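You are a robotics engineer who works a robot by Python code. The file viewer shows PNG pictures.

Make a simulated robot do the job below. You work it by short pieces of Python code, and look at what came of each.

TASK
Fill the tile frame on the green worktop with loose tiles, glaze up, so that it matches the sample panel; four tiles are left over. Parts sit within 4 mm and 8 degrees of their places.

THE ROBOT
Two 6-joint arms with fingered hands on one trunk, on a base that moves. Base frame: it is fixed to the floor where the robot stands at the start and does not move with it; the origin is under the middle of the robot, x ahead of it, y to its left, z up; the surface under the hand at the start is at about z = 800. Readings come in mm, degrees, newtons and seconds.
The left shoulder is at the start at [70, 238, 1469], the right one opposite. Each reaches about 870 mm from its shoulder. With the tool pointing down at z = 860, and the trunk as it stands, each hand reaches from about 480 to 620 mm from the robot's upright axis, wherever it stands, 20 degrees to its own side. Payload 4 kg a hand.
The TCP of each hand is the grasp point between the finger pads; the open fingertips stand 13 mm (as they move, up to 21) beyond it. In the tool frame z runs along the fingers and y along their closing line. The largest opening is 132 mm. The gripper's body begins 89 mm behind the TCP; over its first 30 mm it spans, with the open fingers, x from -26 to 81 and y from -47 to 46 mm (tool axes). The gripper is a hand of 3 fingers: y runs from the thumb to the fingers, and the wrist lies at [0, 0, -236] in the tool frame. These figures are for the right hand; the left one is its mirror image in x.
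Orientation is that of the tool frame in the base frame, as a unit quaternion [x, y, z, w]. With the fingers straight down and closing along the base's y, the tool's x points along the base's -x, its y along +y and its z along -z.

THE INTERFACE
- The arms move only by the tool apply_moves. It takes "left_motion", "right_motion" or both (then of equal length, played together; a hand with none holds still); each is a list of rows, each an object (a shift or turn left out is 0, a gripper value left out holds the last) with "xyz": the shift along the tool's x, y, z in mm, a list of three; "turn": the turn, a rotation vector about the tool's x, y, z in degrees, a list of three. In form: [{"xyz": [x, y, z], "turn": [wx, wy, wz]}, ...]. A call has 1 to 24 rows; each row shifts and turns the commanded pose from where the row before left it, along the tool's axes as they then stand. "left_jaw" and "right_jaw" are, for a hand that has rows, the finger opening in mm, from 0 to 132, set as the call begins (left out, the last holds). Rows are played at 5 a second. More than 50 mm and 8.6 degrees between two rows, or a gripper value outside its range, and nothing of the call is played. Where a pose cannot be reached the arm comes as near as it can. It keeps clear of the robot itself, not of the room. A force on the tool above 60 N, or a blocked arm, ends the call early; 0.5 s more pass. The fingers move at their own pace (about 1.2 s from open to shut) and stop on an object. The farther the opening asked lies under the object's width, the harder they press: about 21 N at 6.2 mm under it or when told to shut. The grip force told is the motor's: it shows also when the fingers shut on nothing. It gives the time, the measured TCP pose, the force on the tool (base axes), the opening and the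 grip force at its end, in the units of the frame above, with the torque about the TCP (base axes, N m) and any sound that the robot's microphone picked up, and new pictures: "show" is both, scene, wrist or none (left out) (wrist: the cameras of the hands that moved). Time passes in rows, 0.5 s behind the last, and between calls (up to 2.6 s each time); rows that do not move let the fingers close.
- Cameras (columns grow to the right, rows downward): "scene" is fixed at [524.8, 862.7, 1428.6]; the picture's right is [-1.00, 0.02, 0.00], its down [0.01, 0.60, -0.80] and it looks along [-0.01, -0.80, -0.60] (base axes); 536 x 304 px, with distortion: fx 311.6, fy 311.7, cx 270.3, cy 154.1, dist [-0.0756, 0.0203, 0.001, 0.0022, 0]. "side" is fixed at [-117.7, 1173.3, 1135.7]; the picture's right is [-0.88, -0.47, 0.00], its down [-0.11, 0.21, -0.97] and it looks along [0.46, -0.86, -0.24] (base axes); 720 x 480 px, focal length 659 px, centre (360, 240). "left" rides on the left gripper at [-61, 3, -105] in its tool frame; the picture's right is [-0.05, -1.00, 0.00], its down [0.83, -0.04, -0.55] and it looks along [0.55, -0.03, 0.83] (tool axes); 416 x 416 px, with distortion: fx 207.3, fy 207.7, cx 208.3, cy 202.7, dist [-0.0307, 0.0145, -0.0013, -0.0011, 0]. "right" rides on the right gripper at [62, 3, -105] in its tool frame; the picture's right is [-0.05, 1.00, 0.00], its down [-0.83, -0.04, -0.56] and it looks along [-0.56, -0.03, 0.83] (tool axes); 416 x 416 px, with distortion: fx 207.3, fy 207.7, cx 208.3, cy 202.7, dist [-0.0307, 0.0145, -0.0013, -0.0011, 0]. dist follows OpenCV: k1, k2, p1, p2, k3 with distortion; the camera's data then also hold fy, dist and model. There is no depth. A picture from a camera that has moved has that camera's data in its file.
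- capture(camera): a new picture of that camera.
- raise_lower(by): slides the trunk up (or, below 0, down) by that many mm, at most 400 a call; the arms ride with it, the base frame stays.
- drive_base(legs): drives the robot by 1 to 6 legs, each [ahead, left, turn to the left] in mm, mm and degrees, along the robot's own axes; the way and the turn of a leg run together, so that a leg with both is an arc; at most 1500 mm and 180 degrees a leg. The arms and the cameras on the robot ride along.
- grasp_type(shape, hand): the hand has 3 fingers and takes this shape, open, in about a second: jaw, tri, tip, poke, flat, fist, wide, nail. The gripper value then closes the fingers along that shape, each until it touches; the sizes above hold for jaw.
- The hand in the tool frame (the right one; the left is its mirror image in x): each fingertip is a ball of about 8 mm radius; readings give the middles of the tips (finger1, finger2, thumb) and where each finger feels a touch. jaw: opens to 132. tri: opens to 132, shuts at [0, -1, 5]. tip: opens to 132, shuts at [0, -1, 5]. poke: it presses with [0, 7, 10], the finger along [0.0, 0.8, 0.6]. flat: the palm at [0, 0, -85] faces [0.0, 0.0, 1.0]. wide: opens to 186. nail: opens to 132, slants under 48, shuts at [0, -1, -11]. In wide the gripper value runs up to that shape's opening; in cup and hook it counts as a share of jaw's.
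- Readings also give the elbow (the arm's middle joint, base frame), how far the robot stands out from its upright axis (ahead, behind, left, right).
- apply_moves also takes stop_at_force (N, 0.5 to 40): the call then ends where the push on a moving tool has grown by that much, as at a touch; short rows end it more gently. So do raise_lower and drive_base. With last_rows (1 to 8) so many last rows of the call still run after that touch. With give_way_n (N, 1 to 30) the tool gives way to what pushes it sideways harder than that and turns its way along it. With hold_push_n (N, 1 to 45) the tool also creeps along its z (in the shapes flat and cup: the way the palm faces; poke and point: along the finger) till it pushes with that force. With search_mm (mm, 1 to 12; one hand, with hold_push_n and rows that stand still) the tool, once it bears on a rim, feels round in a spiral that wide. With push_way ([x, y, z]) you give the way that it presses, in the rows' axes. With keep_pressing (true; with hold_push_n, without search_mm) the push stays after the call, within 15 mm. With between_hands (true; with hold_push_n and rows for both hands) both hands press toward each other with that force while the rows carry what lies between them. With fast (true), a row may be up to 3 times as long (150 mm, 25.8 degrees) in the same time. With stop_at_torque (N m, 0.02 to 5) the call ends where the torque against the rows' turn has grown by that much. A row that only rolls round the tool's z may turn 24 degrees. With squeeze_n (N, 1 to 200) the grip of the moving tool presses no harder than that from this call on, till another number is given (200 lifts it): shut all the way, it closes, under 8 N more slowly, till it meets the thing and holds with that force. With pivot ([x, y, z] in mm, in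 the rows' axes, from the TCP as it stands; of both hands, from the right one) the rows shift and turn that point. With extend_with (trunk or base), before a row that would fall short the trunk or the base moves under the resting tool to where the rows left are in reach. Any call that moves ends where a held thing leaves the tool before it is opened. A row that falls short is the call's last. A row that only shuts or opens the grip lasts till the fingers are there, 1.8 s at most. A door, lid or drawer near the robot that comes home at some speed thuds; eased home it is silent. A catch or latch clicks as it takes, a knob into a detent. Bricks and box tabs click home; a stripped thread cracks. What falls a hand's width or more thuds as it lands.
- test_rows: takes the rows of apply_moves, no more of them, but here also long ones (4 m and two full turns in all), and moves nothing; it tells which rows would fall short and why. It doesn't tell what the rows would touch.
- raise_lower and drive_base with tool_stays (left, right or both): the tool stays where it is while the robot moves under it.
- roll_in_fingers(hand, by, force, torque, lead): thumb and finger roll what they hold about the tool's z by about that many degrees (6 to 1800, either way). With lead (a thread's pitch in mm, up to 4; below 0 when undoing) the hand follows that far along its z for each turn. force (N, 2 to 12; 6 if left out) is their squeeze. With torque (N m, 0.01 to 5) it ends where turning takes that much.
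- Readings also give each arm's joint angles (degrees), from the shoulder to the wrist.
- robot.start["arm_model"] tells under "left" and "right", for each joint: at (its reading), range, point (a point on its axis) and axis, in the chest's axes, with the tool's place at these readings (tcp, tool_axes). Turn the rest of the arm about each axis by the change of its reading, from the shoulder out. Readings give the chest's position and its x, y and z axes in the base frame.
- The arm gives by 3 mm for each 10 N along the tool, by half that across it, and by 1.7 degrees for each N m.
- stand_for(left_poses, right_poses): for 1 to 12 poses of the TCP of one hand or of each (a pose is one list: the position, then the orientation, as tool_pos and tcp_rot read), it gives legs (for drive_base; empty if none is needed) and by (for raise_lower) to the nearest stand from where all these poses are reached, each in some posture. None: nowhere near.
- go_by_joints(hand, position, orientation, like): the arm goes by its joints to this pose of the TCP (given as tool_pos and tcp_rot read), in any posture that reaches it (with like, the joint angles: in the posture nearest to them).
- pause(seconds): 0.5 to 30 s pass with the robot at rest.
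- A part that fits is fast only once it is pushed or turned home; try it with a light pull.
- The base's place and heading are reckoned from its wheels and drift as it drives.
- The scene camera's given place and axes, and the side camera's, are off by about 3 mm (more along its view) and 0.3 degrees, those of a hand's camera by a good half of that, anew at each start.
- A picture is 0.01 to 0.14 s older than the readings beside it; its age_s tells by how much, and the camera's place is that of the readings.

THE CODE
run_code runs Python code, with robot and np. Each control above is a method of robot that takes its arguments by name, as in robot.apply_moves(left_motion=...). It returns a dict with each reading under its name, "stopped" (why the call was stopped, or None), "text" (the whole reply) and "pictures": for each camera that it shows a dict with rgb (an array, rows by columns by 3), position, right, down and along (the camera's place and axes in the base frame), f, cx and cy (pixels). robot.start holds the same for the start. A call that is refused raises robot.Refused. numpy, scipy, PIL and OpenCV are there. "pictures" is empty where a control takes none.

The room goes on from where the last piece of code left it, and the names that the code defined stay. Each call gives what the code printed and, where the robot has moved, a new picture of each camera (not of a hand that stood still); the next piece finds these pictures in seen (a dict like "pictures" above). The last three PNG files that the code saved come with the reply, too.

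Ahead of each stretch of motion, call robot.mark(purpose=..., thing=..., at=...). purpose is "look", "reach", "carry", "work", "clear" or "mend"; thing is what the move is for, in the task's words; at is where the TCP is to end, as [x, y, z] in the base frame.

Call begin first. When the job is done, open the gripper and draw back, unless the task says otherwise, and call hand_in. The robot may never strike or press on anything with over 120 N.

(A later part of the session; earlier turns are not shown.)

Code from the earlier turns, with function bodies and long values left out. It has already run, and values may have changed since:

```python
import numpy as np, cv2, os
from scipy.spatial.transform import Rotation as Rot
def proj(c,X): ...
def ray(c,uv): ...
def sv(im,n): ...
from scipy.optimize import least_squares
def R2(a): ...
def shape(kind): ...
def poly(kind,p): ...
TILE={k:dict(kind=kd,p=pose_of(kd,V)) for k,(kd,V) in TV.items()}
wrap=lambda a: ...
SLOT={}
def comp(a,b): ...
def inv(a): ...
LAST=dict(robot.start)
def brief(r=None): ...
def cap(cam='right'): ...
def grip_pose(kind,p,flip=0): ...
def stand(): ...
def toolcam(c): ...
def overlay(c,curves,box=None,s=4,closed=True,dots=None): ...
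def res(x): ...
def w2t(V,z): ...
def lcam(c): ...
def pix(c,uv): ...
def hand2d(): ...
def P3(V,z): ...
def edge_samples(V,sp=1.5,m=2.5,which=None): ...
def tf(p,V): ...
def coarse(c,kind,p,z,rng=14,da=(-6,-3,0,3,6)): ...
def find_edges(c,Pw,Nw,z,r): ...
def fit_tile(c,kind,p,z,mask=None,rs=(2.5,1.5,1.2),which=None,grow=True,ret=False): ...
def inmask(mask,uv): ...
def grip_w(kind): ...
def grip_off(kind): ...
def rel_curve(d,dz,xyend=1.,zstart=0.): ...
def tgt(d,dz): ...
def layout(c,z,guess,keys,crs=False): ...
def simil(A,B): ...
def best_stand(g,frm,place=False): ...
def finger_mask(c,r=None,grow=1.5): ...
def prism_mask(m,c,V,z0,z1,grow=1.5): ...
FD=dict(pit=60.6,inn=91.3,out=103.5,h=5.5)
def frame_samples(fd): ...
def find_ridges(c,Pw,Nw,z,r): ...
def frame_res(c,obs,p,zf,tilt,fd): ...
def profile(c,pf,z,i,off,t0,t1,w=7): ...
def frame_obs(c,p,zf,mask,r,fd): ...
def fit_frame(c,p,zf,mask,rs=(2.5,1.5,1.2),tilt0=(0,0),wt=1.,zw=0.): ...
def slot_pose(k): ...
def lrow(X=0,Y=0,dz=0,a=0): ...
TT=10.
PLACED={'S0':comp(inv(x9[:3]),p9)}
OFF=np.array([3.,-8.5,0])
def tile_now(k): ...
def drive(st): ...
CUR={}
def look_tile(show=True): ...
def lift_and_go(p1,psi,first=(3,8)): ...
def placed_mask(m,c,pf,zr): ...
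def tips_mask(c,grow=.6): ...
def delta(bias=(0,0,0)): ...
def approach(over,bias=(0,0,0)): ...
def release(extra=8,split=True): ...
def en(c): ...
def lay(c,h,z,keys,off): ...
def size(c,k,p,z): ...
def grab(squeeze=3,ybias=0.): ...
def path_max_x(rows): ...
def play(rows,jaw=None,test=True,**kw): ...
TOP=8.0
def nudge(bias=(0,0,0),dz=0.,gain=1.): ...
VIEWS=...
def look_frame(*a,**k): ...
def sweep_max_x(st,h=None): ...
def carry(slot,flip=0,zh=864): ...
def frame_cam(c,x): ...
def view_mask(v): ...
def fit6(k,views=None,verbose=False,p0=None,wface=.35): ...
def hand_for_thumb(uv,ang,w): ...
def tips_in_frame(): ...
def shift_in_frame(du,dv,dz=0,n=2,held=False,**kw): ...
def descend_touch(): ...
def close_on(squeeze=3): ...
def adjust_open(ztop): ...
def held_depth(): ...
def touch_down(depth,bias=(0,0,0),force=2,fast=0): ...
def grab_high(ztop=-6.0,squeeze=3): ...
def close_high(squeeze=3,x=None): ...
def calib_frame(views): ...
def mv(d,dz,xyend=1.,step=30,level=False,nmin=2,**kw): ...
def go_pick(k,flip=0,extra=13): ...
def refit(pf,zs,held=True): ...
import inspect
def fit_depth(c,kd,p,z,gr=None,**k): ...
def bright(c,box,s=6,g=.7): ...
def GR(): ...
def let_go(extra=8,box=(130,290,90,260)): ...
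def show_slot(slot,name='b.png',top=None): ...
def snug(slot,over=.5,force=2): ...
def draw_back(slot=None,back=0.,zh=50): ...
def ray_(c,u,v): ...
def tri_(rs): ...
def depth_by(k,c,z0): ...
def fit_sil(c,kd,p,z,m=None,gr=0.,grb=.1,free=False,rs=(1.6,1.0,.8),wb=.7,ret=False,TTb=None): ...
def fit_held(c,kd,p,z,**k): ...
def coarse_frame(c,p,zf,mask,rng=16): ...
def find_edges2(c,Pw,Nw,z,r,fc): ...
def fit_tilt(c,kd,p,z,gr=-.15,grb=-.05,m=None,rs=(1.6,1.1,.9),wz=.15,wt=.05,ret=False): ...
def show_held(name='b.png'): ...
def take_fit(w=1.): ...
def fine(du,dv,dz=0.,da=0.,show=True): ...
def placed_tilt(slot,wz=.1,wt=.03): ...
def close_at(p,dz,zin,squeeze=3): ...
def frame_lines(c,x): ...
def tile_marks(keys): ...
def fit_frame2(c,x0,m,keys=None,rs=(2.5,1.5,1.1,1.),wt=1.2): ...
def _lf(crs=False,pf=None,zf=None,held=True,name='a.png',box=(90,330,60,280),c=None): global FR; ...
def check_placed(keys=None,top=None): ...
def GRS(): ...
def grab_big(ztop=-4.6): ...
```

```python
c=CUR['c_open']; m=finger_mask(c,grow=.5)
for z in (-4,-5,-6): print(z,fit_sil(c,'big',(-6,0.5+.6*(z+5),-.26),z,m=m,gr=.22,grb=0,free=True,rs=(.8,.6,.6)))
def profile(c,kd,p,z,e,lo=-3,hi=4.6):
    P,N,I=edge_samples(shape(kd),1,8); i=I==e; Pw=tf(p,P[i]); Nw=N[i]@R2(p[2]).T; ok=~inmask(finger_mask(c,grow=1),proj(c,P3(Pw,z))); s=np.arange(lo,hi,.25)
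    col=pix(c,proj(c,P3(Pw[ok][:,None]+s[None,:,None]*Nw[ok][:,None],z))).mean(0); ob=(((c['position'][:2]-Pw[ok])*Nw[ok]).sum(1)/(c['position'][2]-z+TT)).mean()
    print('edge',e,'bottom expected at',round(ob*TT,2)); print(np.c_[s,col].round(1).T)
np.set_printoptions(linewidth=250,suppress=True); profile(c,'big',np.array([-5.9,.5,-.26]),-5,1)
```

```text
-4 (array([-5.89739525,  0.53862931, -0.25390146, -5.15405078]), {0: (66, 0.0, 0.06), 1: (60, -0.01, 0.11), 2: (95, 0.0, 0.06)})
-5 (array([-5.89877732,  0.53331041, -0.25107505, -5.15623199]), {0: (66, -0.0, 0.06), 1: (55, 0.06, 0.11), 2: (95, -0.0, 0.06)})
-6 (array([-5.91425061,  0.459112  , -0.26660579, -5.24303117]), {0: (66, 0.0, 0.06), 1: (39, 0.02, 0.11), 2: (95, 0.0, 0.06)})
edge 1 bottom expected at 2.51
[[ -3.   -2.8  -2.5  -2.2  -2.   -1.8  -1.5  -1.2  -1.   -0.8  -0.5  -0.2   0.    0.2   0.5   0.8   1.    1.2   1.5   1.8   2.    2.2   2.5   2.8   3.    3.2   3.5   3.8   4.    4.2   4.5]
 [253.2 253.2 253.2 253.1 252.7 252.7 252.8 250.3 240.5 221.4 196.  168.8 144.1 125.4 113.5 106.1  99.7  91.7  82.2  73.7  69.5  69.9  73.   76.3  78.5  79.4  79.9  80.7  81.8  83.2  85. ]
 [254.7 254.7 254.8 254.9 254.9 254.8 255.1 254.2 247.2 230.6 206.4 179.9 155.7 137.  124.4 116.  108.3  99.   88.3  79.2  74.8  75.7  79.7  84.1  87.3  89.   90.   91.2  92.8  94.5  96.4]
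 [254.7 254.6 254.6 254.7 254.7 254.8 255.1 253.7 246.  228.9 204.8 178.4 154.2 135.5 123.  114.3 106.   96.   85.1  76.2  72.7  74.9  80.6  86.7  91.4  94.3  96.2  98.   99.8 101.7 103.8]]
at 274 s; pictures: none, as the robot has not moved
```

```python
def fit_white(c,p,z,m=None,wz=.3,wt=.08,ret=False,rs=(1.6,1.,.8),grf=-.4):
    kd='big'; P,N,I=edge_samples(shape(kd),.8,2.); x=np.r_[p[:3],z,0,0].astype(float); cp=c['position']; m=tips_mask(c) if m is None else m
    for r in rs:
        Nw=N@R2(x[2]).T; Pw=tf(x[:3],P); fc=((cp[:2]-Pw)*Nw).sum(1)>8; g=np.where(fc,grf,.22); Pw=Pw+g[:,None]*Nw
        t=np.tan(np.radians(x[4:6])); zz=x[3]+(Pw-x[:2])@t
        d,gq,ok,_=find_edges(c,Pw,Nw,zz,r); ok&=~inmask(m,proj(c,np.c_[Pw,zz]))&(gq>8)
        rr=(np.c_[Pw+d[:,None]*Nw,zz]-cp)[ok]; w=(np.sqrt(np.minimum(gq,30)/30)*np.where(fc,.5,1))[ok]
        def f(y):
            t=np.tan(np.radians(y[4:6])); n=np.r_[-t,1]; s=((np.r_[y[:2],y[3]]-cp)@n)/(rr@n); Q=(cp+rr*s[:,None])[:,:2]
            return w*(((Q-tf(y[:3],P[ok]))*(N[ok]@R2(y[2]).T)).sum(1)-g[ok])
        def ff(y): e=f(y); return np.r_[np.sign(e)*.2*np.sqrt(np.log1p((e/.2)**2)),wz*(y[3]-z),wt*y[4:6]]
        x=least_squares(ff,x).x
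    e=f(x)/w; info={int(i):(int((I[ok]==i).sum()),round(float(np.median(e[I[ok]==i])),2),round(float(np.std(e[I[ok]==i])),2)) for i in np.unique(I[ok])}
    return (x.round(2),info,proj(c,cp+rr)) if ret else (x.round(2),info)
print(fit_white(c,(-5.9,.5,-.25),-5,m=m,wz=.02))
_ft=fit_tilt
def fit_tilt(c,kd,p,z,gr=-.15,**k):
    if CUR['k'][0]=='w' and kd=='big': return fit_white(c,p,z,**{a:b for a,b in k.items() if a in ('m','wz','wt','ret','rs')})
    return _ft(c,kd,p,z,gr=gr,**k)
def close_w(p,dz,zin,squeeze=3):
    kd=CUR['kd']; d=grip_pose(kd,p); assert abs(dz)<3.5 and np.hypot(*d[:2])<5,(d,dz)
    r=play([lrow(d[0],d[1],dz,d[2])]+[lrow()]*3,jaw=0,squeeze_n=squeeze,test=False); brief(); print(r['right_fingertips'],r.get('right_touch'),r.get('right_mean force'))
    c=lcam(cap()); x,info=fit_white(c,comp(inv(d),p)+[0,.4,0],zin,wz=.03,wt=.5,rs=(2.5,1.5,1)); print('shut',x,info)
    CUR.update(c_shut=c,inh=x[:3].copy(),inh_top=x[:3].copy(),zin=float(x[3]),c=c)
close_w(np.array([-5.9,.1,-.25]),-.7,-4.4); assert -5.4<CUR['zin']<-2.5
carry('W3',0)
```

```text
(array([-5.84,  0.52, -0.36, -4.96, -0.49,  0.64]), {0: (66, 0.0, 0.04), 1: (66, 0.01, 0.06), 2: (95, 0.0, 0.06)})
t 275.4 p [393.8 378.4 824.5] psi -66.57 zaxis [-0.11 -0.02] F [-0.1, -0.1, -0.1] w 29.7 gf 2.9 base [-1.1, 181.2, 56.5] cz 1384.6
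[[12.0, 21.2, 4.9], [-11.9, 21.7, 5.8], [0.0, -24.3, 4.4]] [[7.4, 16.1, 4.8], [-7.1, 16.1, 5.5], [0.3, -17.4, 5.0]] [0.35, -0.16, 0.22]
shut [-3.38  0.99 -0.38 -4.17  0.25  0.46] {0: (49, 0.0, 0.05), 1: (49, -0.0, 0.09), 2: (76, -0.0, 0.06)}
stand [ 0. 40.  6.] goal [ 478.3 -532.4 -143. ] arm first False
t 279.0 p [714.3 187.5 863.8] psi -92.75 zaxis [0.46 0.1 ] F [0.4, 0.8, -0.6] w 29.0 gf 3.3 base [-1.1, 181.2, 56.5] cz 1384.7
[[6.1, 16.4, 5.4], [-6.8, 17.2, 4.4], [-0.2, -17.2, 4.4]]
t 283.2 p [ 471.4 -525.1  864.5] psi -142.72 zaxis [0.05 0.1 ] F [-0.1, 0.2, -0.7] w 29.0 gf 3.1 base [-6.4, 43.7, 7.0] cz 1385.1
coarse shift [0. 0. 0.]
frame [-19.56 -75.27 134.81 -49.35   0.05  -0.04] [(48, 0.1), (130, 0.2), (219, 0.3)] rib z 815.2
held [-3.29  0.81 -0.16] {'grow': np.float64(-0.2), 'n': 91, 'edge': {0: 0.01, 1: -0.02, 2: 0.0}, 'rms': 0.1} was [-3.38  0.99 -0.38] | off goal [-8.2   4.87 -0.19] bottom over ribs 35.2
held [-2.84  0.73 -0.56 -4.44 -1.75  2.28] {0: (49, 0.01, 0.18), 1: (47, -0.01, 0.09), 2: (72, 0.0, 0.12)} -> foot [-3.09  1.02 -0.56]
foot off goal [-8.38  4.65 -0.37]
at 283 s; pictures: scene, right, left, side, a.png, b.png
```

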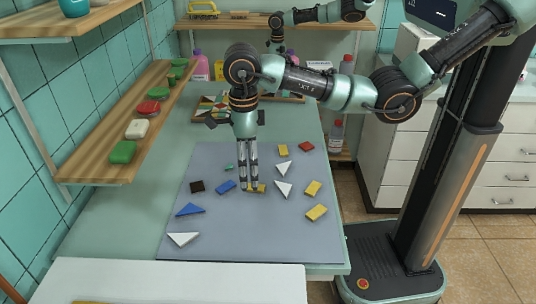

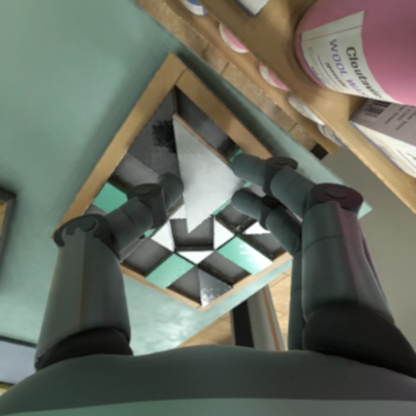

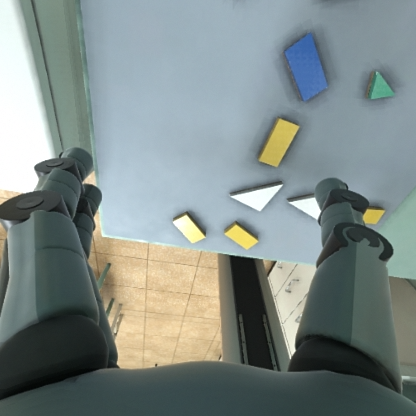

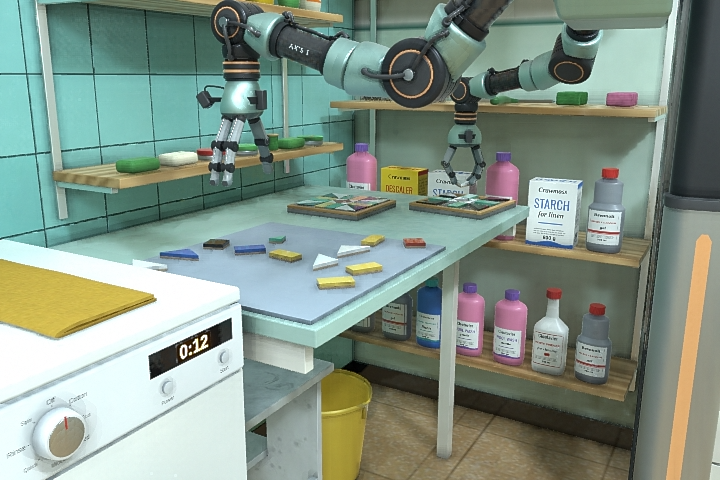

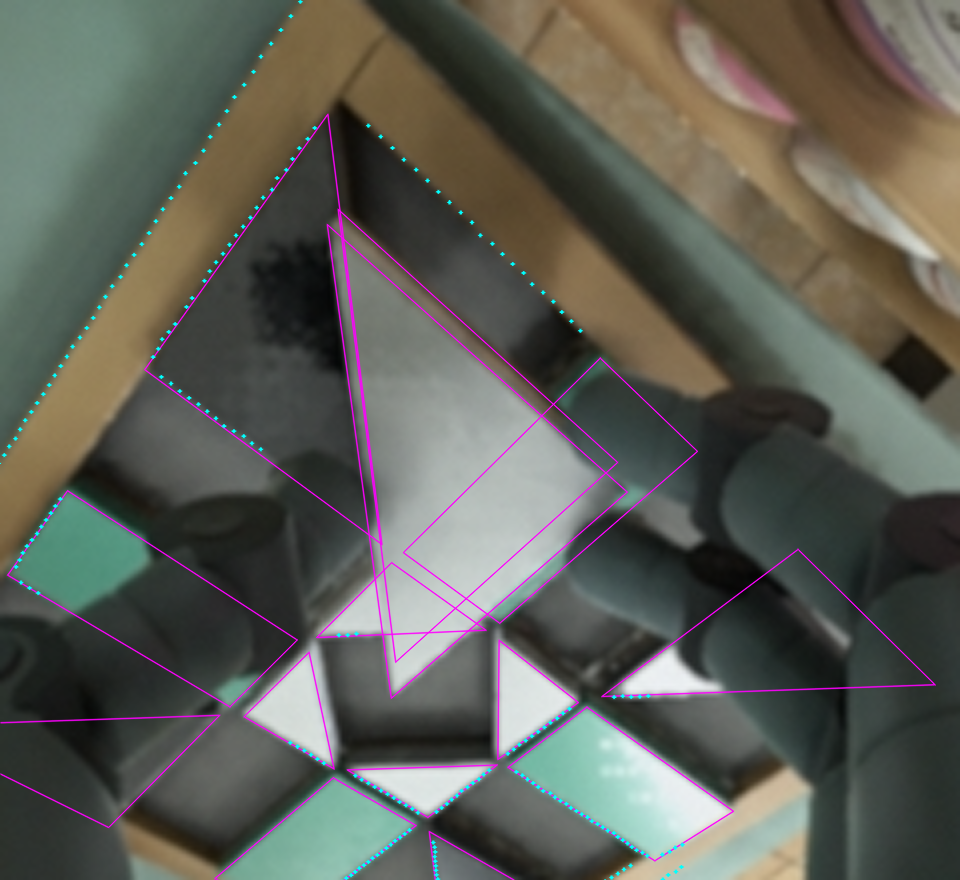

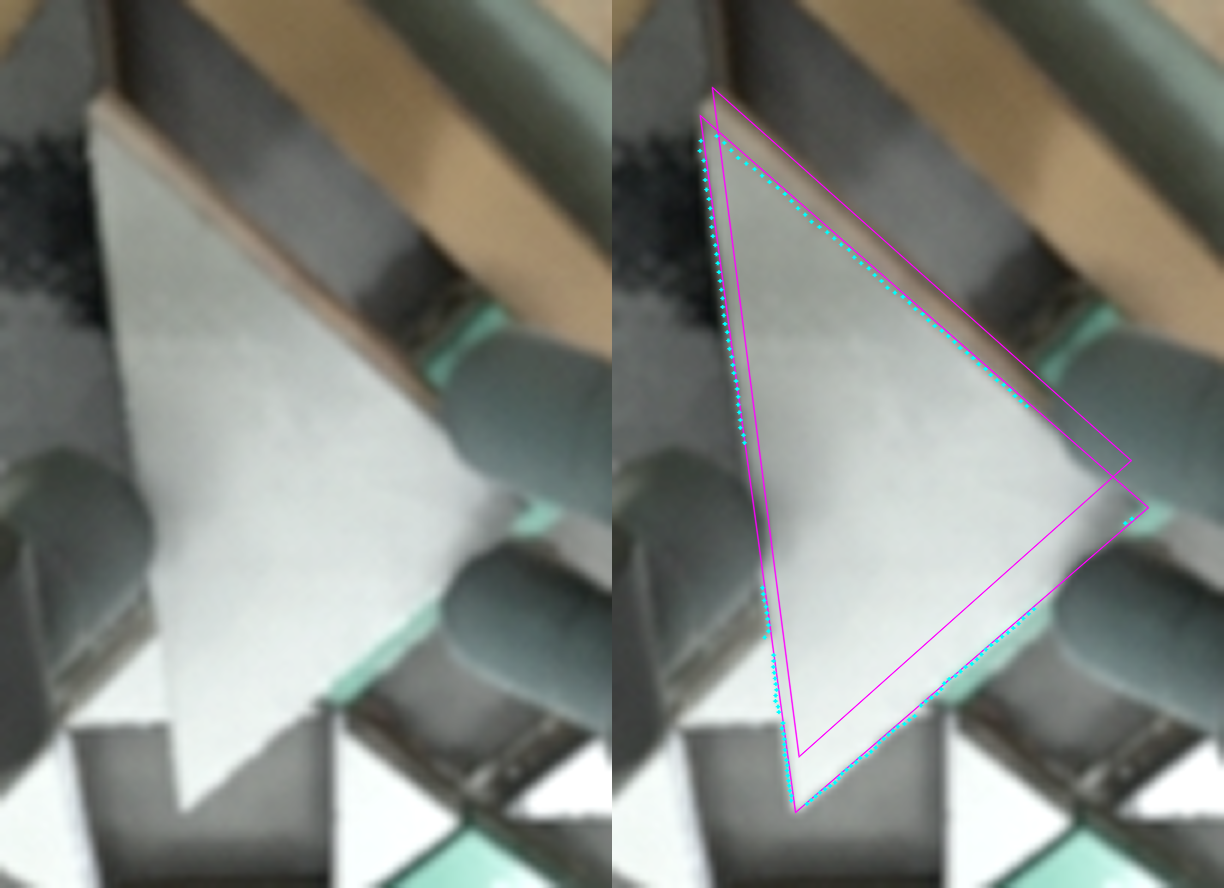

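```python
S,D=seen['scene'],seen['side']
print('pink cap',tri_([ray_(S,290,51),ray_(D,503,153)]))
print('starch right box corner',tri_([ray_(S,308,62),ray_(D,529,181)]))
print('starch left box corner',tri_([ray_(S,247,62),ray_(D,429,173)]))
c,x=CUR['c'],CUR['x']; sv(overlay(c,frame_lines(c,x),(40,330,30,330),3),'c.png')
```

```text
pink cap (array([ 402.74460506, -665.63216576,  922.9984101 ]), [np.float64(1.2825527884927732), np.float64(1.2825527884928938)])
starch right box corner (array([ 315.95698058, -653.36578749,  860.57405728]), [np.float64(12.16274182874152), np.float64(12.162741828741611)])
starch left box corner (array([ 622.6595178 , -672.30405939,  857.58464314]), [np.float64(10.198971218458677), np.float64(10.198971218458484)])
at 283 s; pictures: c.png
```

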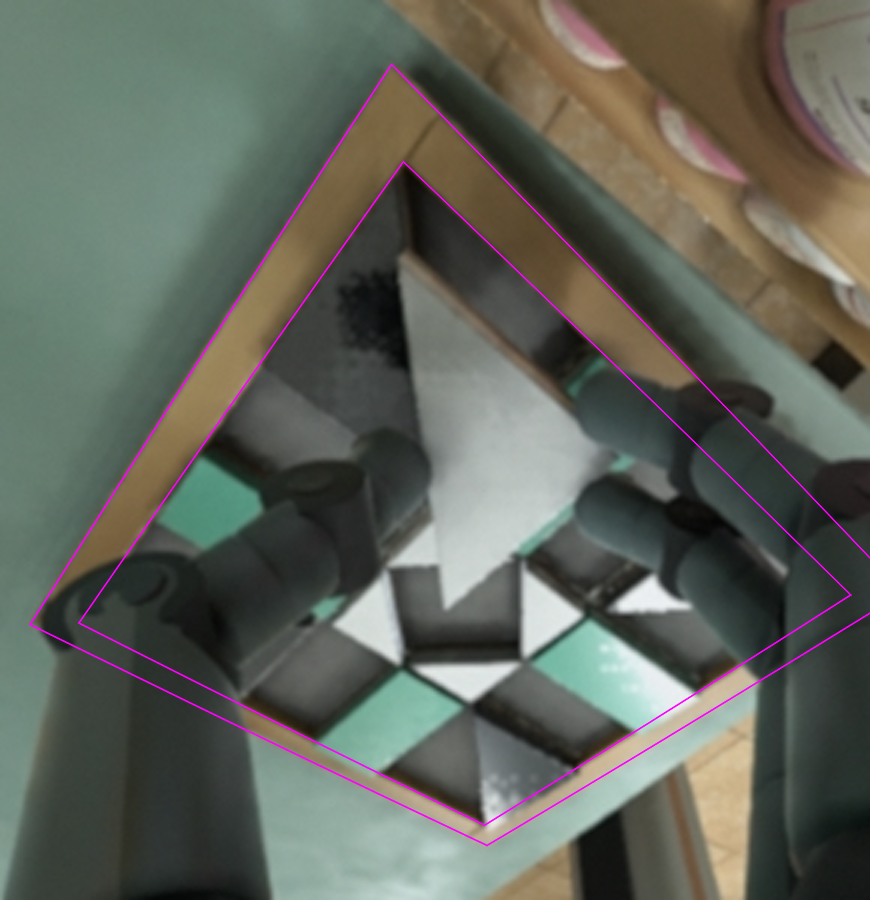

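```python
from scipy.sparse import lil_matrix
def frame_obs2(c,x,m,keys,r=1.1):
    P,N,Z,T=frame_samples(FD); k=T<3; P,N,Z,T=P[k],N[k],Z[k],T[k]; K=np.full(len(P),-1); names=list(PLACED); L=[P];LN=[N];LZ=[Z];LT=[T];LK=[K]
    for k in keys:
        M=tile_marks([k]); L.append(M[:,:2]); LN.append(M[:,2:4]); LZ.append(np.full(len(M),TOP-.3)); LT.append(np.full(len(M),3)); LK.append(np.full(len(M),names.index(k)))
    P,N,Z,T,K=np.vstack(L),np.vstack(LN),np.concatenate(LZ),np.concatenate(LT),np.concatenate(LK); X=np.c_[P,Z]
    cf=frame_cam(c,x); cp=cf['position']; mp=m.copy()
    for k in keys:
        V=poly(SLOT[k][0],PLACED[k])
        if ((P3(V,0)-cp)@cf['along']).min()>15: mp=prism_mask(mp,cf,V,TOP,TOP-TT,1.5)
    dep=(X-cp)@cf['along']; ok=(dep>20)&(np.linalg.norm(X-cp,axis=1)*.58<dep); uv=proj(cf,X); ok&=np.where(T<3,~inmask(mp,uv),~inmask(m,uv))
    side=((cp[:2]-P)*N).sum(1)/cp[2]; d=np.zeros(len(P)); ok&=~((T==1)&(side<-.02)&(side>-.4))&~((T==2)&(side>-.02))&~((T==3)&(side>-.03))
    i=ok&(T==0)
    if i.any(): d[i],gq,o=find_ridges(cf,P[i],N[i],0.,r); ok[i]=o&(gq>5)
    i=ok&(T>0); d[i],gq,o,_=find_edges(cf,P[i],N[i],Z[i],r); ok[i]=o&(gq>7)
    uv=proj(cf,np.c_[P+d[:,None]*N,Z])[ok]; T2=np.where((T==1)&(side<0),4,T)
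    return dict(rr=ray(c,uv),cp=c['position'],P=P[ok],N=N[ok],Z=Z[ok],T=T2[ok],K=K[ok],side=side[ok],rng=np.linalg.norm(X-cp,axis=1)[ok])
def bundle(views,free_fd=True):
    names=list(PLACED); O=[]; X0=[]
    for v in views:
        m=view_mask(v); x,_,_=fit_frame2(v[0],v[1],m,v[4],rs=(1.5,1.)); O.append(frame_obs2(v[0],x,m,v[4],1.2)); X0.append(x)
    nv=len(O); nt=len(names); p0=np.r_[np.ravel(X0),np.zeros(3*nt),np.zeros(10)]; Q0=np.array([PLACED[k] for k in names]); col=np.array(['SGKWYR'.index(k[0]) for k in names]); col=np.minimum(col,3)
    def one(p,j):
        o=O[j]; y=p[6*j:6*j+6]; dq=p[6*nv:6*nv+3*nt].reshape(-1,3); g=p[-10:]  # pit/2, inn silhouette, out, inn facing, rim h, tile top, grow S,G,K,W
        Rm=Rot.from_rotvec(np.radians([y[4],y[5],0])).as_matrix()@Rot.from_euler('z',y[2],degrees=True).as_matrix(); oo=Rm.T@(o['cp']-[y[0],y[1],y[3]]); dd=o['rr']@Rm
        T=o['T']; Z=o['Z']+np.array([0,g[4],g[4],g[5],g[4]])[T]; Q=oo+dd*((Z-oo[2])/dd[:,2])[:,None]; e=((Q[:,:2]-o['P'])*o['N']).sum(1)-np.array([g[0],g[1],g[2],0,g[3]])[T]
        K=o['K']; i=K>=0; rel=o['P'][i]-Q0[K[i],:2]; mvv=dq[K[i],:2]+np.radians(dq[K[i],2:])*np.c_[-rel[:,1],rel[:,0]]; e[i]-=(mvv*o['N'][i]).sum(1)+g[6+col[K[i]]]
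        w=np.where(i,np.where(col[np.maximum(K,0)]==2,.4,.7),1)*np.minimum(1,130/o['rng']); return e,w
    def res(p):
        out=[]
        for j in range(nv):
            e,w=one(p,j); out.append(np.r_[w*np.sign(e)*.25*np.sqrt(np.log1p((e/.25)**2)),1.*p[6*j+4:6*j+6]])
        return np.r_[np.concatenate(out),.3*p[6*nv:-10],p[-10:]*(.5 if free_fd else 50)]
    n=len(res(p0)); Sp=lil_matrix((n,len(p0)),dtype=int); a=0
    for j,o in enumerate(O):
        b=a+len(o['T'])+2; Sp[a:b,6*j:6*j+6]=1; Sp[a:b,6*nv:]=1; a=b
    Sp[a:,6*nv:]=1
    s=least_squares(res,p0,jac_sparsity=Sp,max_nfev=25,x_scale='jac'); p=s.x
    print('pit/2, inn sil, out, inn facing, rim h, top, grow S G K W',p[-10:].round(2)); Q=Q0+p[6*nv:6*nv+3*nt].reshape(-1,3)
    for k,a,b in zip(names,Q0,Q): print(k,a.round(2),b.round(2))
    return dict(zip(names,Q)),p,O
import time; t0=time.time()
sel=[v for v in VIEWS if len(v[4])>=4]; print(len(VIEWS),len(sel)); sel=sel[::-1][::2][::-1]
Qn,pp,O_=bundle(sel); print(time.time()-t0)
```

```text
65 54
pit/2, inn sil, out, inn facing, rim h, top, grow S G K W [-0.24 -0.7  -0.65 -0.58  0.12  0.11 -0.07 -0.   -0.16  0.  ]
S0 [18.7 20.5 45.3] [18.86 20.12 45.05]
S1 [-20.2   18.45 134.9 ] [-20.06  18.49 135.08]
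S3 [ 20.16 -20.32 -44.61] [ 20.3  -20.15 -44.98]
S2 [ -19.7  -19.6 -137.3] [ -19.65  -19.49 -137.13]
G2 [-60.14 -14.9  -89.65] [-59.83 -14.83 -89.59]
G0 [ 60.3  15.2 -90.1] [ 59.75  15.17 -89.81]
G1 [-15.15  60.55   0.05] [-15.32  59.59   0.15]
G3 [ 15.15 -61.3    0.1 ] [ 15.13 -60.97   0.02]
K0 [ 50.94  70.72 135.18] [ 51.12  70.62 135.12]
K3 [ 71.01 -50.34  44.8 ] [ 70.81 -50.34  44.78]
K2 [-50.85 -70.7  -45.4 ] [-50.4  -70.52 -45.57]
K1 [ -70.75   50.35 -134.9 ] [ -70.36   50.72 -134.8 ]
4.37795352935791
at 283 s; pictures: none, as the robot has not moved
```

```python
FD.update(pit=60.1,inn=89.62,out=101.65,h=3.45); TOP=8.1; ZRIB=816.0; PLACED.update(Qn)
for i,v in enumerate(VIEWS):
    c,x=v[0],v[1].copy(); cp=c['position']; s_=89.62/90.3; x[:2]=cp[:2]+(x[:2]-cp[:2])*s_; x[3]=cp[2]+(x[3]-cp[2])*s_; VIEWS[i]=(c,x)+tuple(v[2:])
sel=[v for v in VIEWS if len(v[4])>=4]; Qn,pp,O_=bundle(sel)
```

```text
pit/2, inn sil, out, inn facing, rim h, top, grow S G K W [-0.24 -0.84 -0.87 -0.66 -0.06 -0.09 -0.13 -0.13 -0.37  0.  ]
S0 [18.86 20.12 45.05] [18.64 19.95 45.  ]
S1 [-20.06  18.49 135.08] [-19.87  18.33 135.08]
S3 [ 20.3  -20.15 -44.98] [ 20.08 -19.99 -45.  ]
S2 [ -19.65  -19.49 -137.13] [ -19.47  -19.32 -137.1 ]
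G2 [-59.83 -14.83 -89.59] [-59.19 -14.71 -89.61]
G0 [ 59.75  15.17 -89.81] [ 59.12  15.03 -89.8 ]
G1 [-15.32  59.59   0.15] [-15.2   58.9    0.15]
G3 [ 15.13 -60.97   0.02] [ 14.98 -60.33   0.  ]
K0 [ 51.12  70.62 135.12] [ 50.9   70.12 135.14]
K3 [ 70.81 -50.34  44.78] [ 70.14 -50.01  44.85]
K2 [-50.4  -70.52 -45.57] [-50.32 -69.92 -45.71]
K1 [ -70.36   50.72 -134.8 ] [ -69.89   50.48 -134.89]
at 283 s; pictures: none, as the robot has not moved
```

```python
src=inspect.getsource(bundle).replace("p[-10:]*(.5 if free_fd else 50)","p[-10:]*np.array([.5,.5,300,.5,.5,.5,.5,.5,.5,.5])")
exec(src,globals())
s_=101.7/101.65
FD.update(pit=60.2,inn=89.75,out=101.7,h=3.4); TOP=8.05
Qn,pp,O_=bundle(sel)
```

```text
pit/2, inn sil, out, inn facing, rim h, top, grow S G K W [-0.04 -0.22 -0.    0.02 -0.05  0.01 -0.06  0.01 -0.15  0.  ]
S0 [18.86 20.12 45.05] [18.8  20.13 44.99]
S1 [-20.06  18.49 135.08] [-20.05  18.49 135.06]
S3 [ 20.3  -20.15 -44.98] [ 20.25 -20.17 -44.99]
S2 [ -19.65  -19.49 -137.13] [ -19.66  -19.5  -137.13]
G2 [-59.83 -14.83 -89.59] [-59.81 -14.85 -89.59]
G0 [ 59.75  15.17 -89.81] [ 59.73  15.18 -89.81]
G1 [-15.32  59.59   0.15] [-15.34  59.49   0.13]
G3 [ 15.13 -60.97   0.02] [ 15.12 -60.96  -0.  ]
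K0 [ 51.12  70.62 135.12] [ 51.    70.67 135.23]
K3 [ 70.81 -50.34  44.78] [ 70.72 -50.26  44.83]
K2 [-50.4  -70.52 -45.57] [-50.49 -70.47 -45.69]
K1 [ -70.36   50.72 -134.8 ] [ -70.41   50.64 -134.85]
at 283 s; pictures: none, as the robot has not moved
```

```python
FD.update(pit=60.15,inn=89.62,out=101.7,h=3.35); TOP=8.05; PLACED.update(Qn); RF=30.85
for i in range(4):
    k=R2(-90*i)@PLACED[f'K{i}'][:2]; a=(k[0]-18.73-RF)+(89.6-18.73-k[1]); b=min((2*(89.6-RF-56.2)-a)/3.414,1.25); print(i,round(a,2),round(b,2))
    SLOT[f'W{i}']=('big',np.r_[R2(90*i)@np.array([89.6-b-18.73,RF+b+18.73]),wrap(-45+90*i)])
    g=R2(-90*i)@PLACED[f'G{i}'][:2]; SLOT[f'Y{i}']=('rect',np.r_[R2(90*i)@np.array([(RF+89.6)/2,(g[1]-13.95-29.3)/2]),SLOT[f'Y{i}'][1][2]]); print(SLOT[f'Y{i}'])
CUR['goal']=SLOT['W3'][1].copy(); x=VIEWS.pop()[1]; look_frame(pf=x[:3],zf=x[3]); show_held(); take_fit(); approach(10.6)
```

```text
0 1.62 1.02
('rect', array([ 60.225   , -14.035072,  90.      ]))
1 1.52 1.05
('rect', array([  13.954446,   60.225   , -180.      ]))
2 1.31 1.11
('rect', array([-60.225     ,  14.20237327, -90.        ]))
3 0.83 1.25
('rect', array([-14.06478682, -60.225     ,   0.        ]))
frame [-19.47 -74.41 134.81 -48.65  -0.1   -0.09] [(47, 0.1), (139, 0.19), (219, 0.2)] rib z 815.9
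held [-3.28  0.79 -0.15] {'grow': np.float64(-0.2), 'n': 90, 'edge': {0: -0.0, 1: -0.01, 2: -0.0}, 'rms': 0.1} was [-3.38  0.99 -0.38] | off goal [-8.68  5.07 -0.19] bottom over ribs 34.5
held [-2.82  0.73 -0.54 -4.41 -1.82  2.4 ] {0: (48, 0.0, 0.16), 1: (47, 0.0, 0.08), 2: (74, -0.0, 0.15)} -> foot [-3.09  1.04 -0.54]
foot off goal [-8.85  4.83 -0.35]
t 284.3 p [ 479.5 -531.1  839.3] psi -142.72 zaxis [0.05 0.1 ] F [1.0, 0.0, -1.2] w 29.0 gf 3.0 base [-6.4, 43.7, 7.0] cz 1385.1
frame [-16.41 -84.42 134.78 -23.63  -0.1   -0.09] [(40, 0.11), (117, 0.11), (215, 0.19)] rib z 815.7
held [-3.25  0.92 -0.22] {'grow': np.float64(-0.1), 'n': 88, 'edge': {0: 0.01, 1: 0.0, 2: -0.0}, 'rms': 0.09} was [-3.09  1.04 -0.54] | off goal [ 0.45 -0.04 -0.32] bottom over ribs 9.5
held [-2.86  1.09 -0.51 -4.18 -1.15  1.76] {0: (49, -0.0, 0.14), 1: (47, 0.0, 0.18), 2: (74, -0.0, 0.08)} -> foot [-3.01  1.29 -0.51]
foot off goal [ 0.57 -0.27 -0.29]
at 284 s; pictures: scene, right, side, a.png, b.png
```

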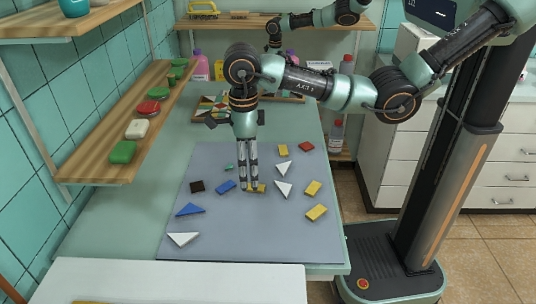

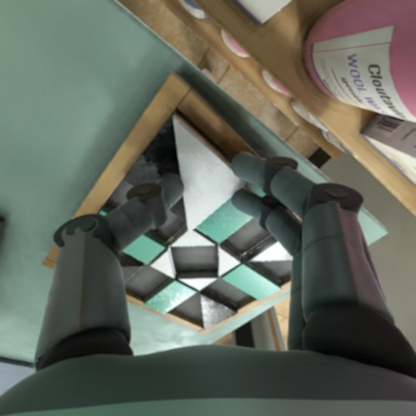

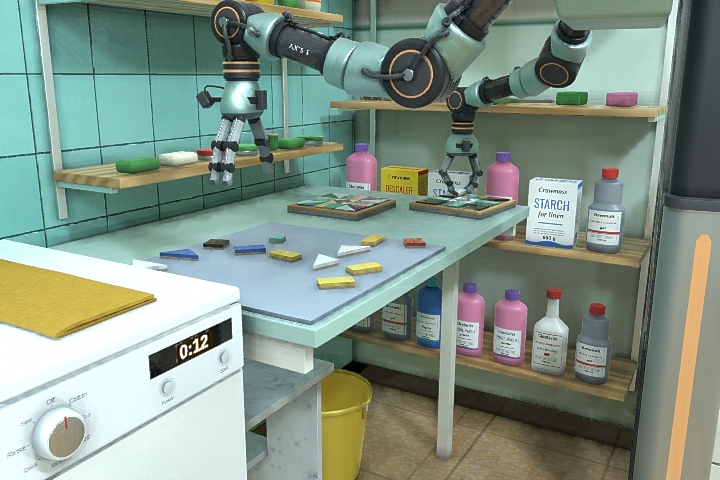

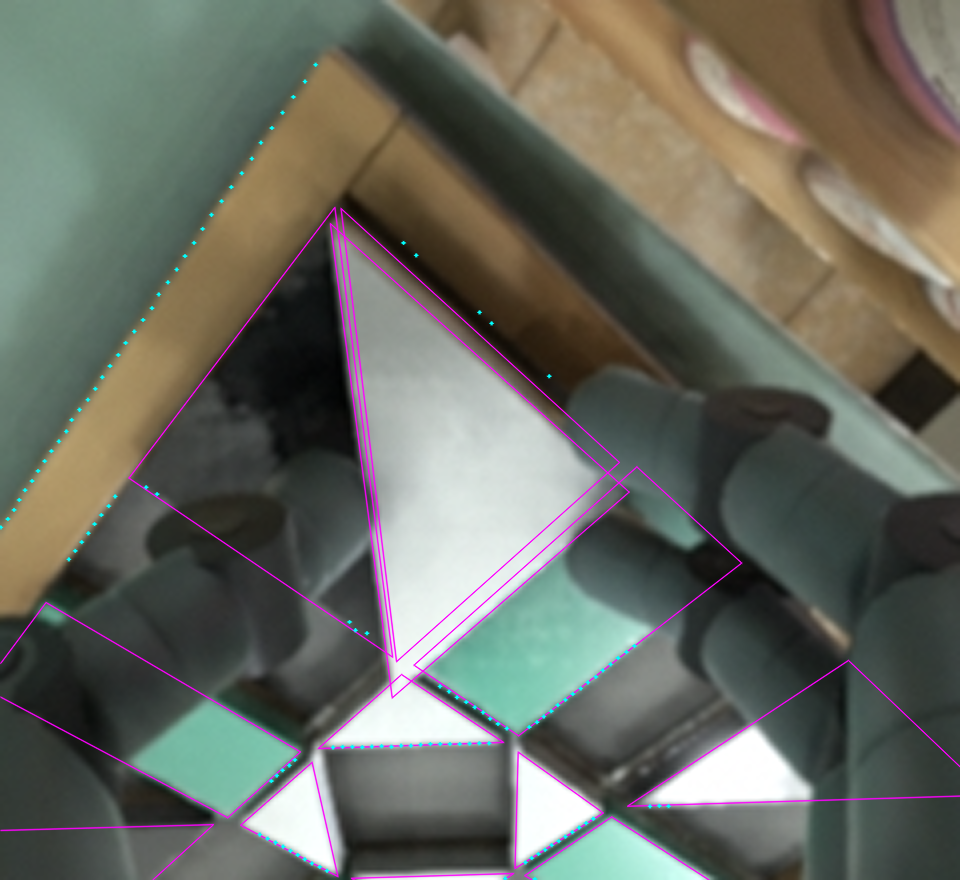

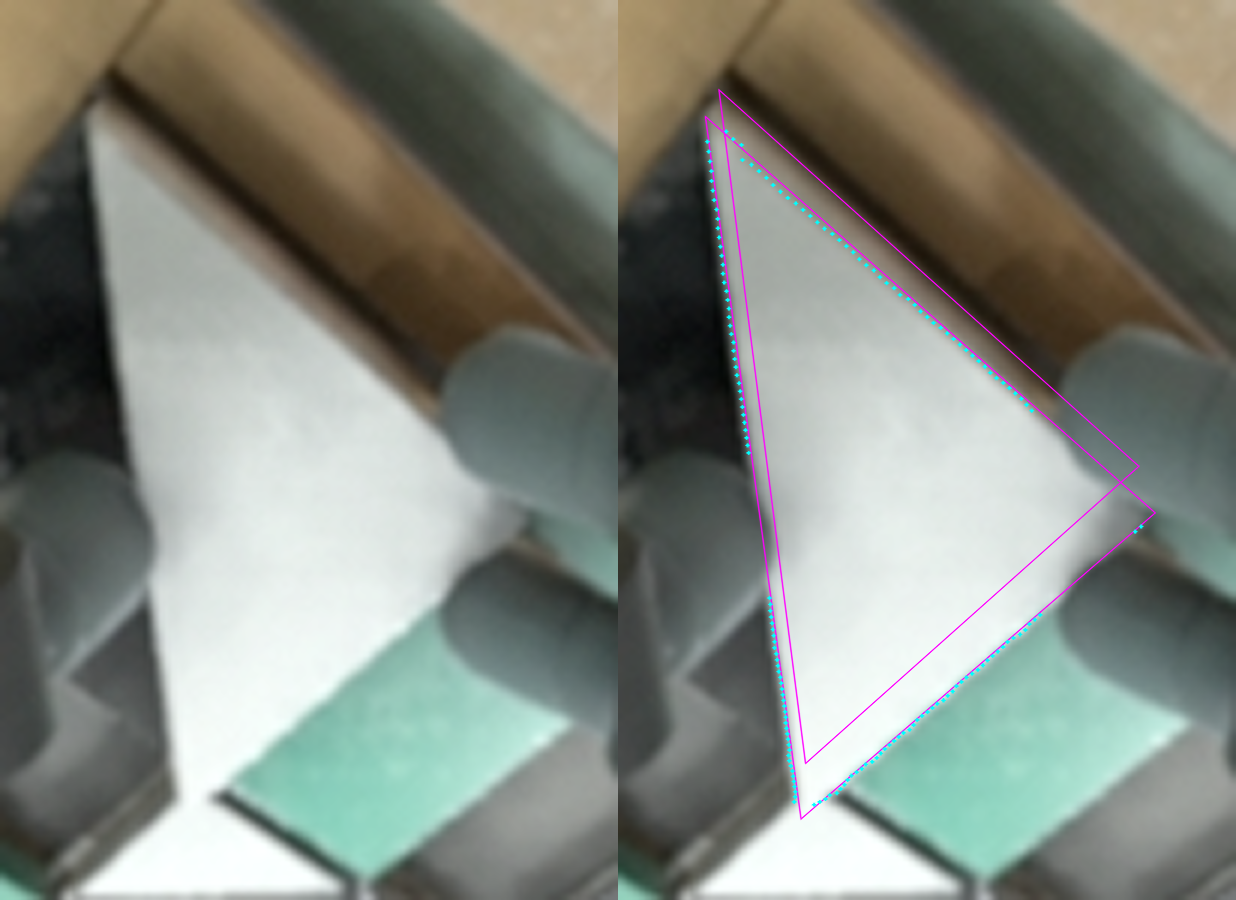

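```python
def gap_plot(edges,name='c.png',lo=-5,hi=7):
    import matplotlib; matplotlib.use('Agg'); import matplotlib.pyplot as plt
c,x=CUR['c'],CUR['x']; cf=frame_cam(c,x); q=comp(inv(x[:3]),CUR['inh_fit']); print(q, cf['position'])
def strip(cf,a,b,n,z,lo=-6,hi=6,s=20):
    t=np.linspace(0,1,int(np.linalg.norm(np.subtract(b,a))*s/2)); o=np.arange(lo,hi,1/s); P=(np.array(a)+t[:,None]*np.subtract(b,a))[None]+o[:,None,None]*np.array(n)
    return pix(cf,proj(cf,P3(P,z))),o
im,o=strip(cf,(58,-89.6),(80,-89.6),(0,1),FD['h'],-4,7); pr=im.mean(1); print(np.c_[o,pr][::5].round(1).T)
zb=CUR['zin']-TT-x[3]; vb=q[1]-18.73; print('tile bottom edge would show at',(cf['position'][1]+(vb-cf['position'][1])*(cf['position'][2]-FD['h'])/(cf['position'][2]-zb-.6))+89.6)
```

```text
[  51.39866519  -69.89020228 -135.28962187] [  89.29290647 -116.48146889  130.17001138]
[[ -4.   -3.8  -3.5  -3.3  -3.   -2.8  -2.5  -2.3  -2.   -1.8  -1.5  -1.3  -1.   -0.8  -0.5  -0.3  -0.    0.2   0.5   0.7   1.    1.2   1.5   1.7   2.    2.2   2.5   2.7   3.    3.2   3.5   3.7   4.    4.2   4.5   4.7   5.    5.2   5.5   5.7   6.
    6.2   6.5   6.7]
 [ 66.1  64.3  62.9  61.7  60.5  59.3  58.4  57.7  56.8  55.8  54.7  53.3  51.8  49.9  47.   42.6  36.9  30.6  25.   21.2  19.4  19.5  21.6  26.4  34.   43.6  53.8  63.7  73.1  82.4  91.2  99.4 106.2 111.1 114.1 116.3 118.8 122.4 127.7 134.6 141.9
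  148.1 152.2 154.4]
 [ 50.7  49.1  47.8  46.7  45.7  44.7  43.9  43.3  42.6  41.9  40.9  39.9  38.9  37.6  35.6  32.2  27.7  22.7  18.2  15.3  14.   14.1  15.7  19.7  26.3  34.8  43.9  52.7  61.3  70.   78.6  86.8  94.2  99.9 104.1 107.8 112.1 117.8 125.3 134.2 143.4
  151.2 156.6 159.8]
 [ 30.4  29.1  28.1  27.2  26.4  25.7  25.1  24.6  24.3  23.9  23.4  22.9  22.4  22.1  21.2  19.4  16.4  12.9   9.8   7.9   7.2   7.4   8.9  12.4  18.3  25.9  34.   41.8  49.6  57.6  65.6  73.6  80.8  86.5  91.   95.3 100.4 107.  115.5 125.5 135.4
  143.8 149.8 153.3]]
tile bottom edge would show at 2.53719441940504
at 284 s; pictures: none, as the robot has not moved
```

```python
take_fit(.7); fine(-.4,.2,-.7)
```

```text
t 284.8 p [ 480.4 -532.5  839.3] psi -142.87 zaxis [-0.05 -0.1 ] F [-0.3, 0.4, -1.0] w 29.0 gf 3.3 base [-6.4, 43.7, 7.0] cz 1385.1
frame [-16.07 -84.86 134.77 -22.79  -0.16  -0.04] [(35, 0.13), (106, 0.1), (222, 0.19)] rib z 816.5
held [-3.26  0.99 -0.25] {'grow': np.float64(-0.13), 'n': 89, 'edge': {0: -0.02, 1: 0.0, 2: -0.0}, 'rms': 0.1} was [-3.03  1.22 -0.52] | off goal [ 1.09 -0.26 -0.29] bottom over ribs 8.6
asked [-0.4  0.2 -0.7  0. ] got [ 0.56 -0.06 -0.85  0.  ] joints [ 0.2 -0.2  0.  -0.3 -0.2  0.2 -0.1]
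held [-2.85  1.11 -0.56 -4.17 -1.43  2.04] {0: (49, -0.0, 0.06), 1: (46, 0.03, 0.17), 2: (75, -0.0, 0.07)} -> foot [-3.05  1.36 -0.56]
foot off goal [ 1.2  -0.35 -0.33]
at 285 s; pictures: scene, side, a.png, b.png
```

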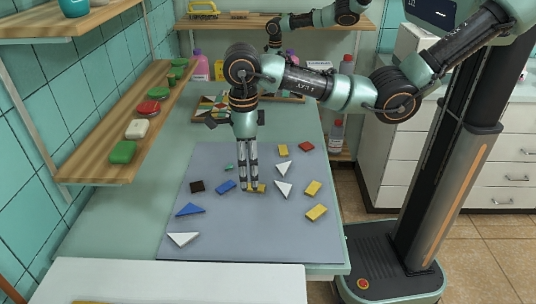

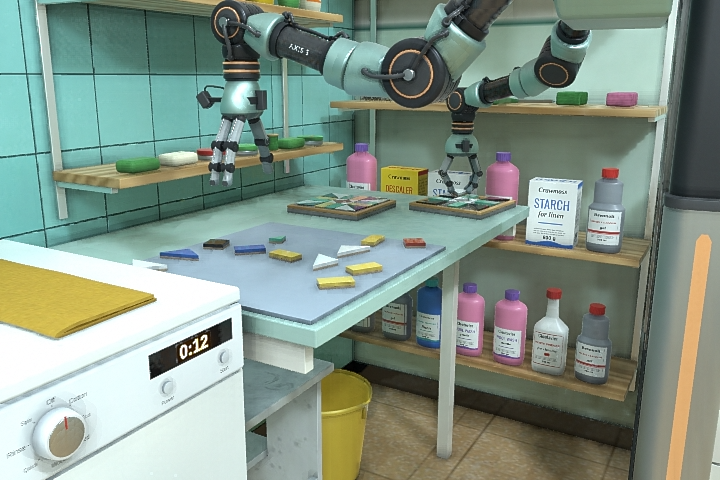

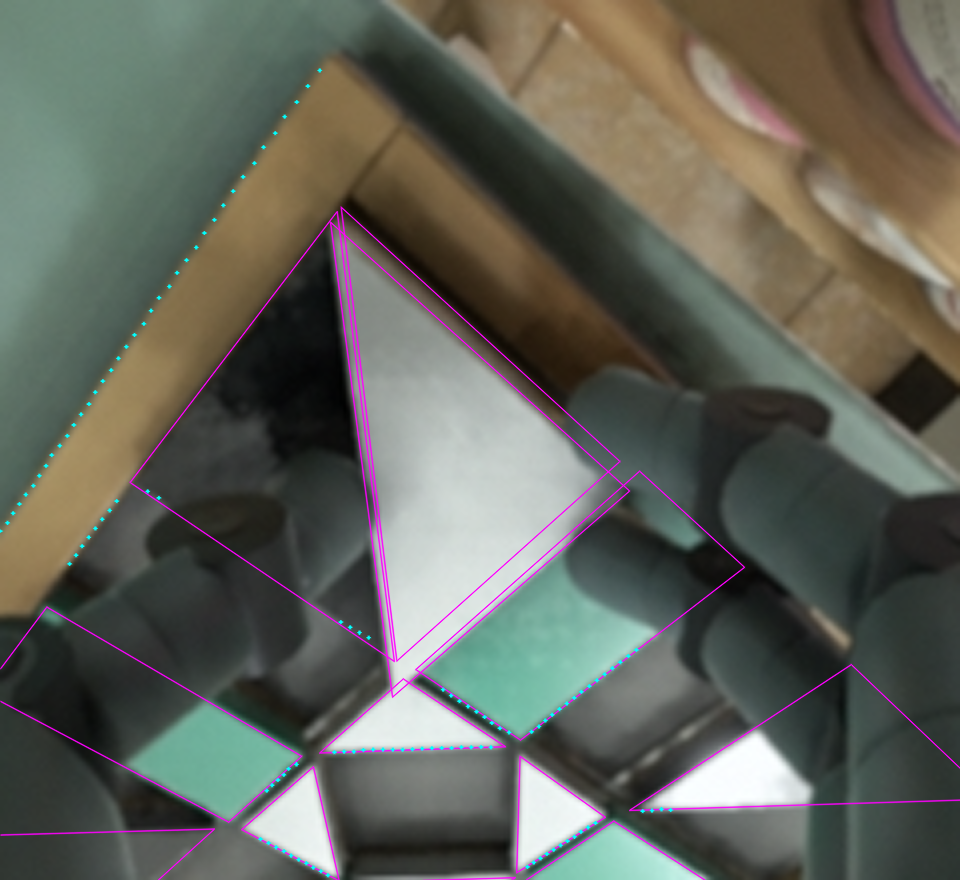

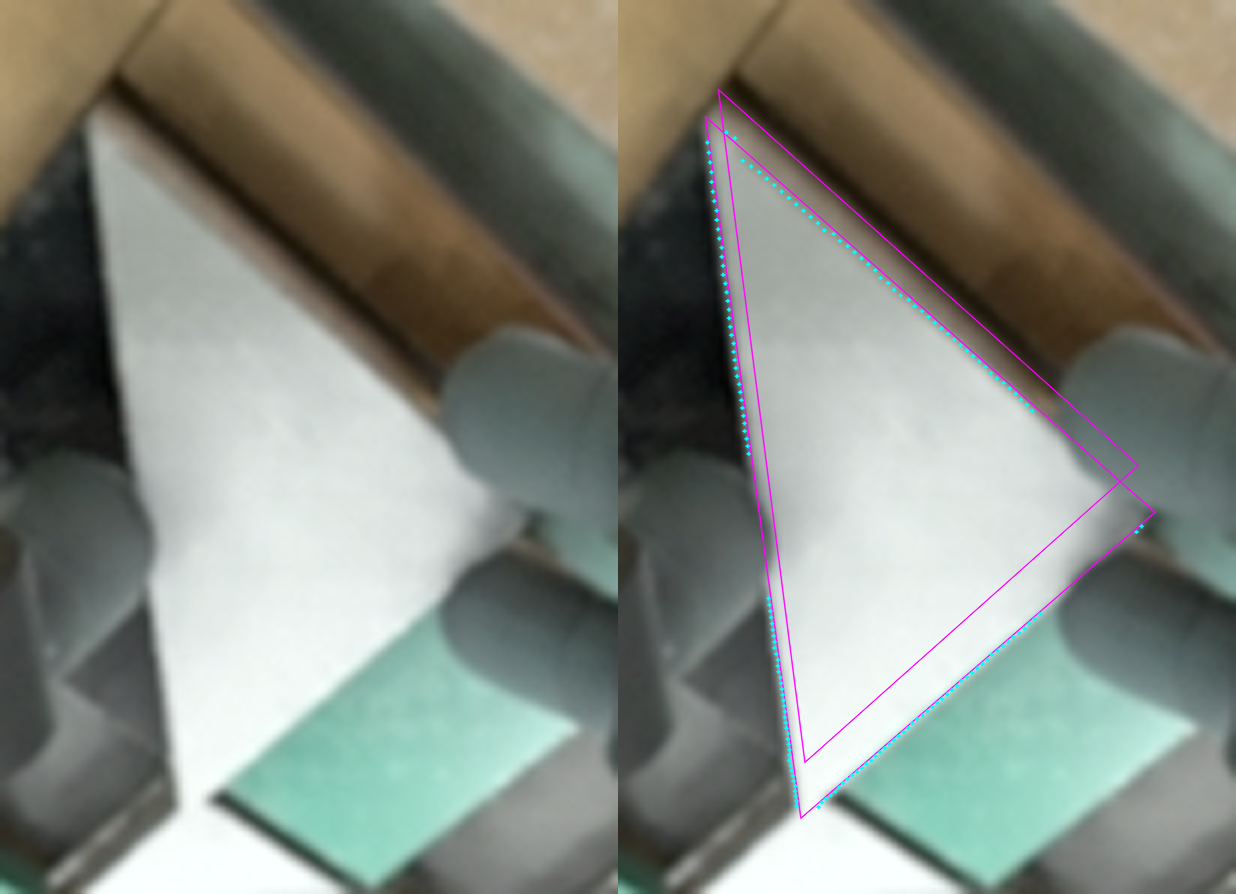

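```python
fine(-1.1,.3,0.)
```

```text
t 285.6 p [ 478.2 -531.3  839.7] psi -142.57 zaxis [-0.05 -0.1 ] F [0.2, 0.7, -0.1] w 29.0 gf 2.6 base [-6.4, 43.7, 7.0] cz 1385.1
frame [-17.52 -82.88 134.48 -22.81  -0.11  -0.01] [(44, 0.1), (101, 0.11), (212, 0.19)] rib z 816.9
held [-3.26  1.02 -0.21] {'grow': np.float64(-0.14), 'n': 89, 'edge': {0: -0.01, 1: 0.02, 2: -0.0}, 'rms': 0.1} was [-3.03  1.22 -0.52] | off goal [-0.98  0.36  0.  ] bottom over ribs 8.6
asked [-1.1  0.3  0.   0. ] got [-2.06  0.61  0.02  0.29] joints [-0.6  0.2  0.   0.7  0.3 -0.1 -0.1]
held [-2.86  1.13 -0.52 -4.24 -1.19  1.89] {0: (49, -0.0, 0.06), 1: (47, -0.01, 0.17), 2: (73, 0.0, 0.11)} -> foot [-3.02  1.36 -0.52]
foot off goal [-0.89  0.26 -0.  ]
at 286 s; pictures: scene, side, a.png, b.png
```

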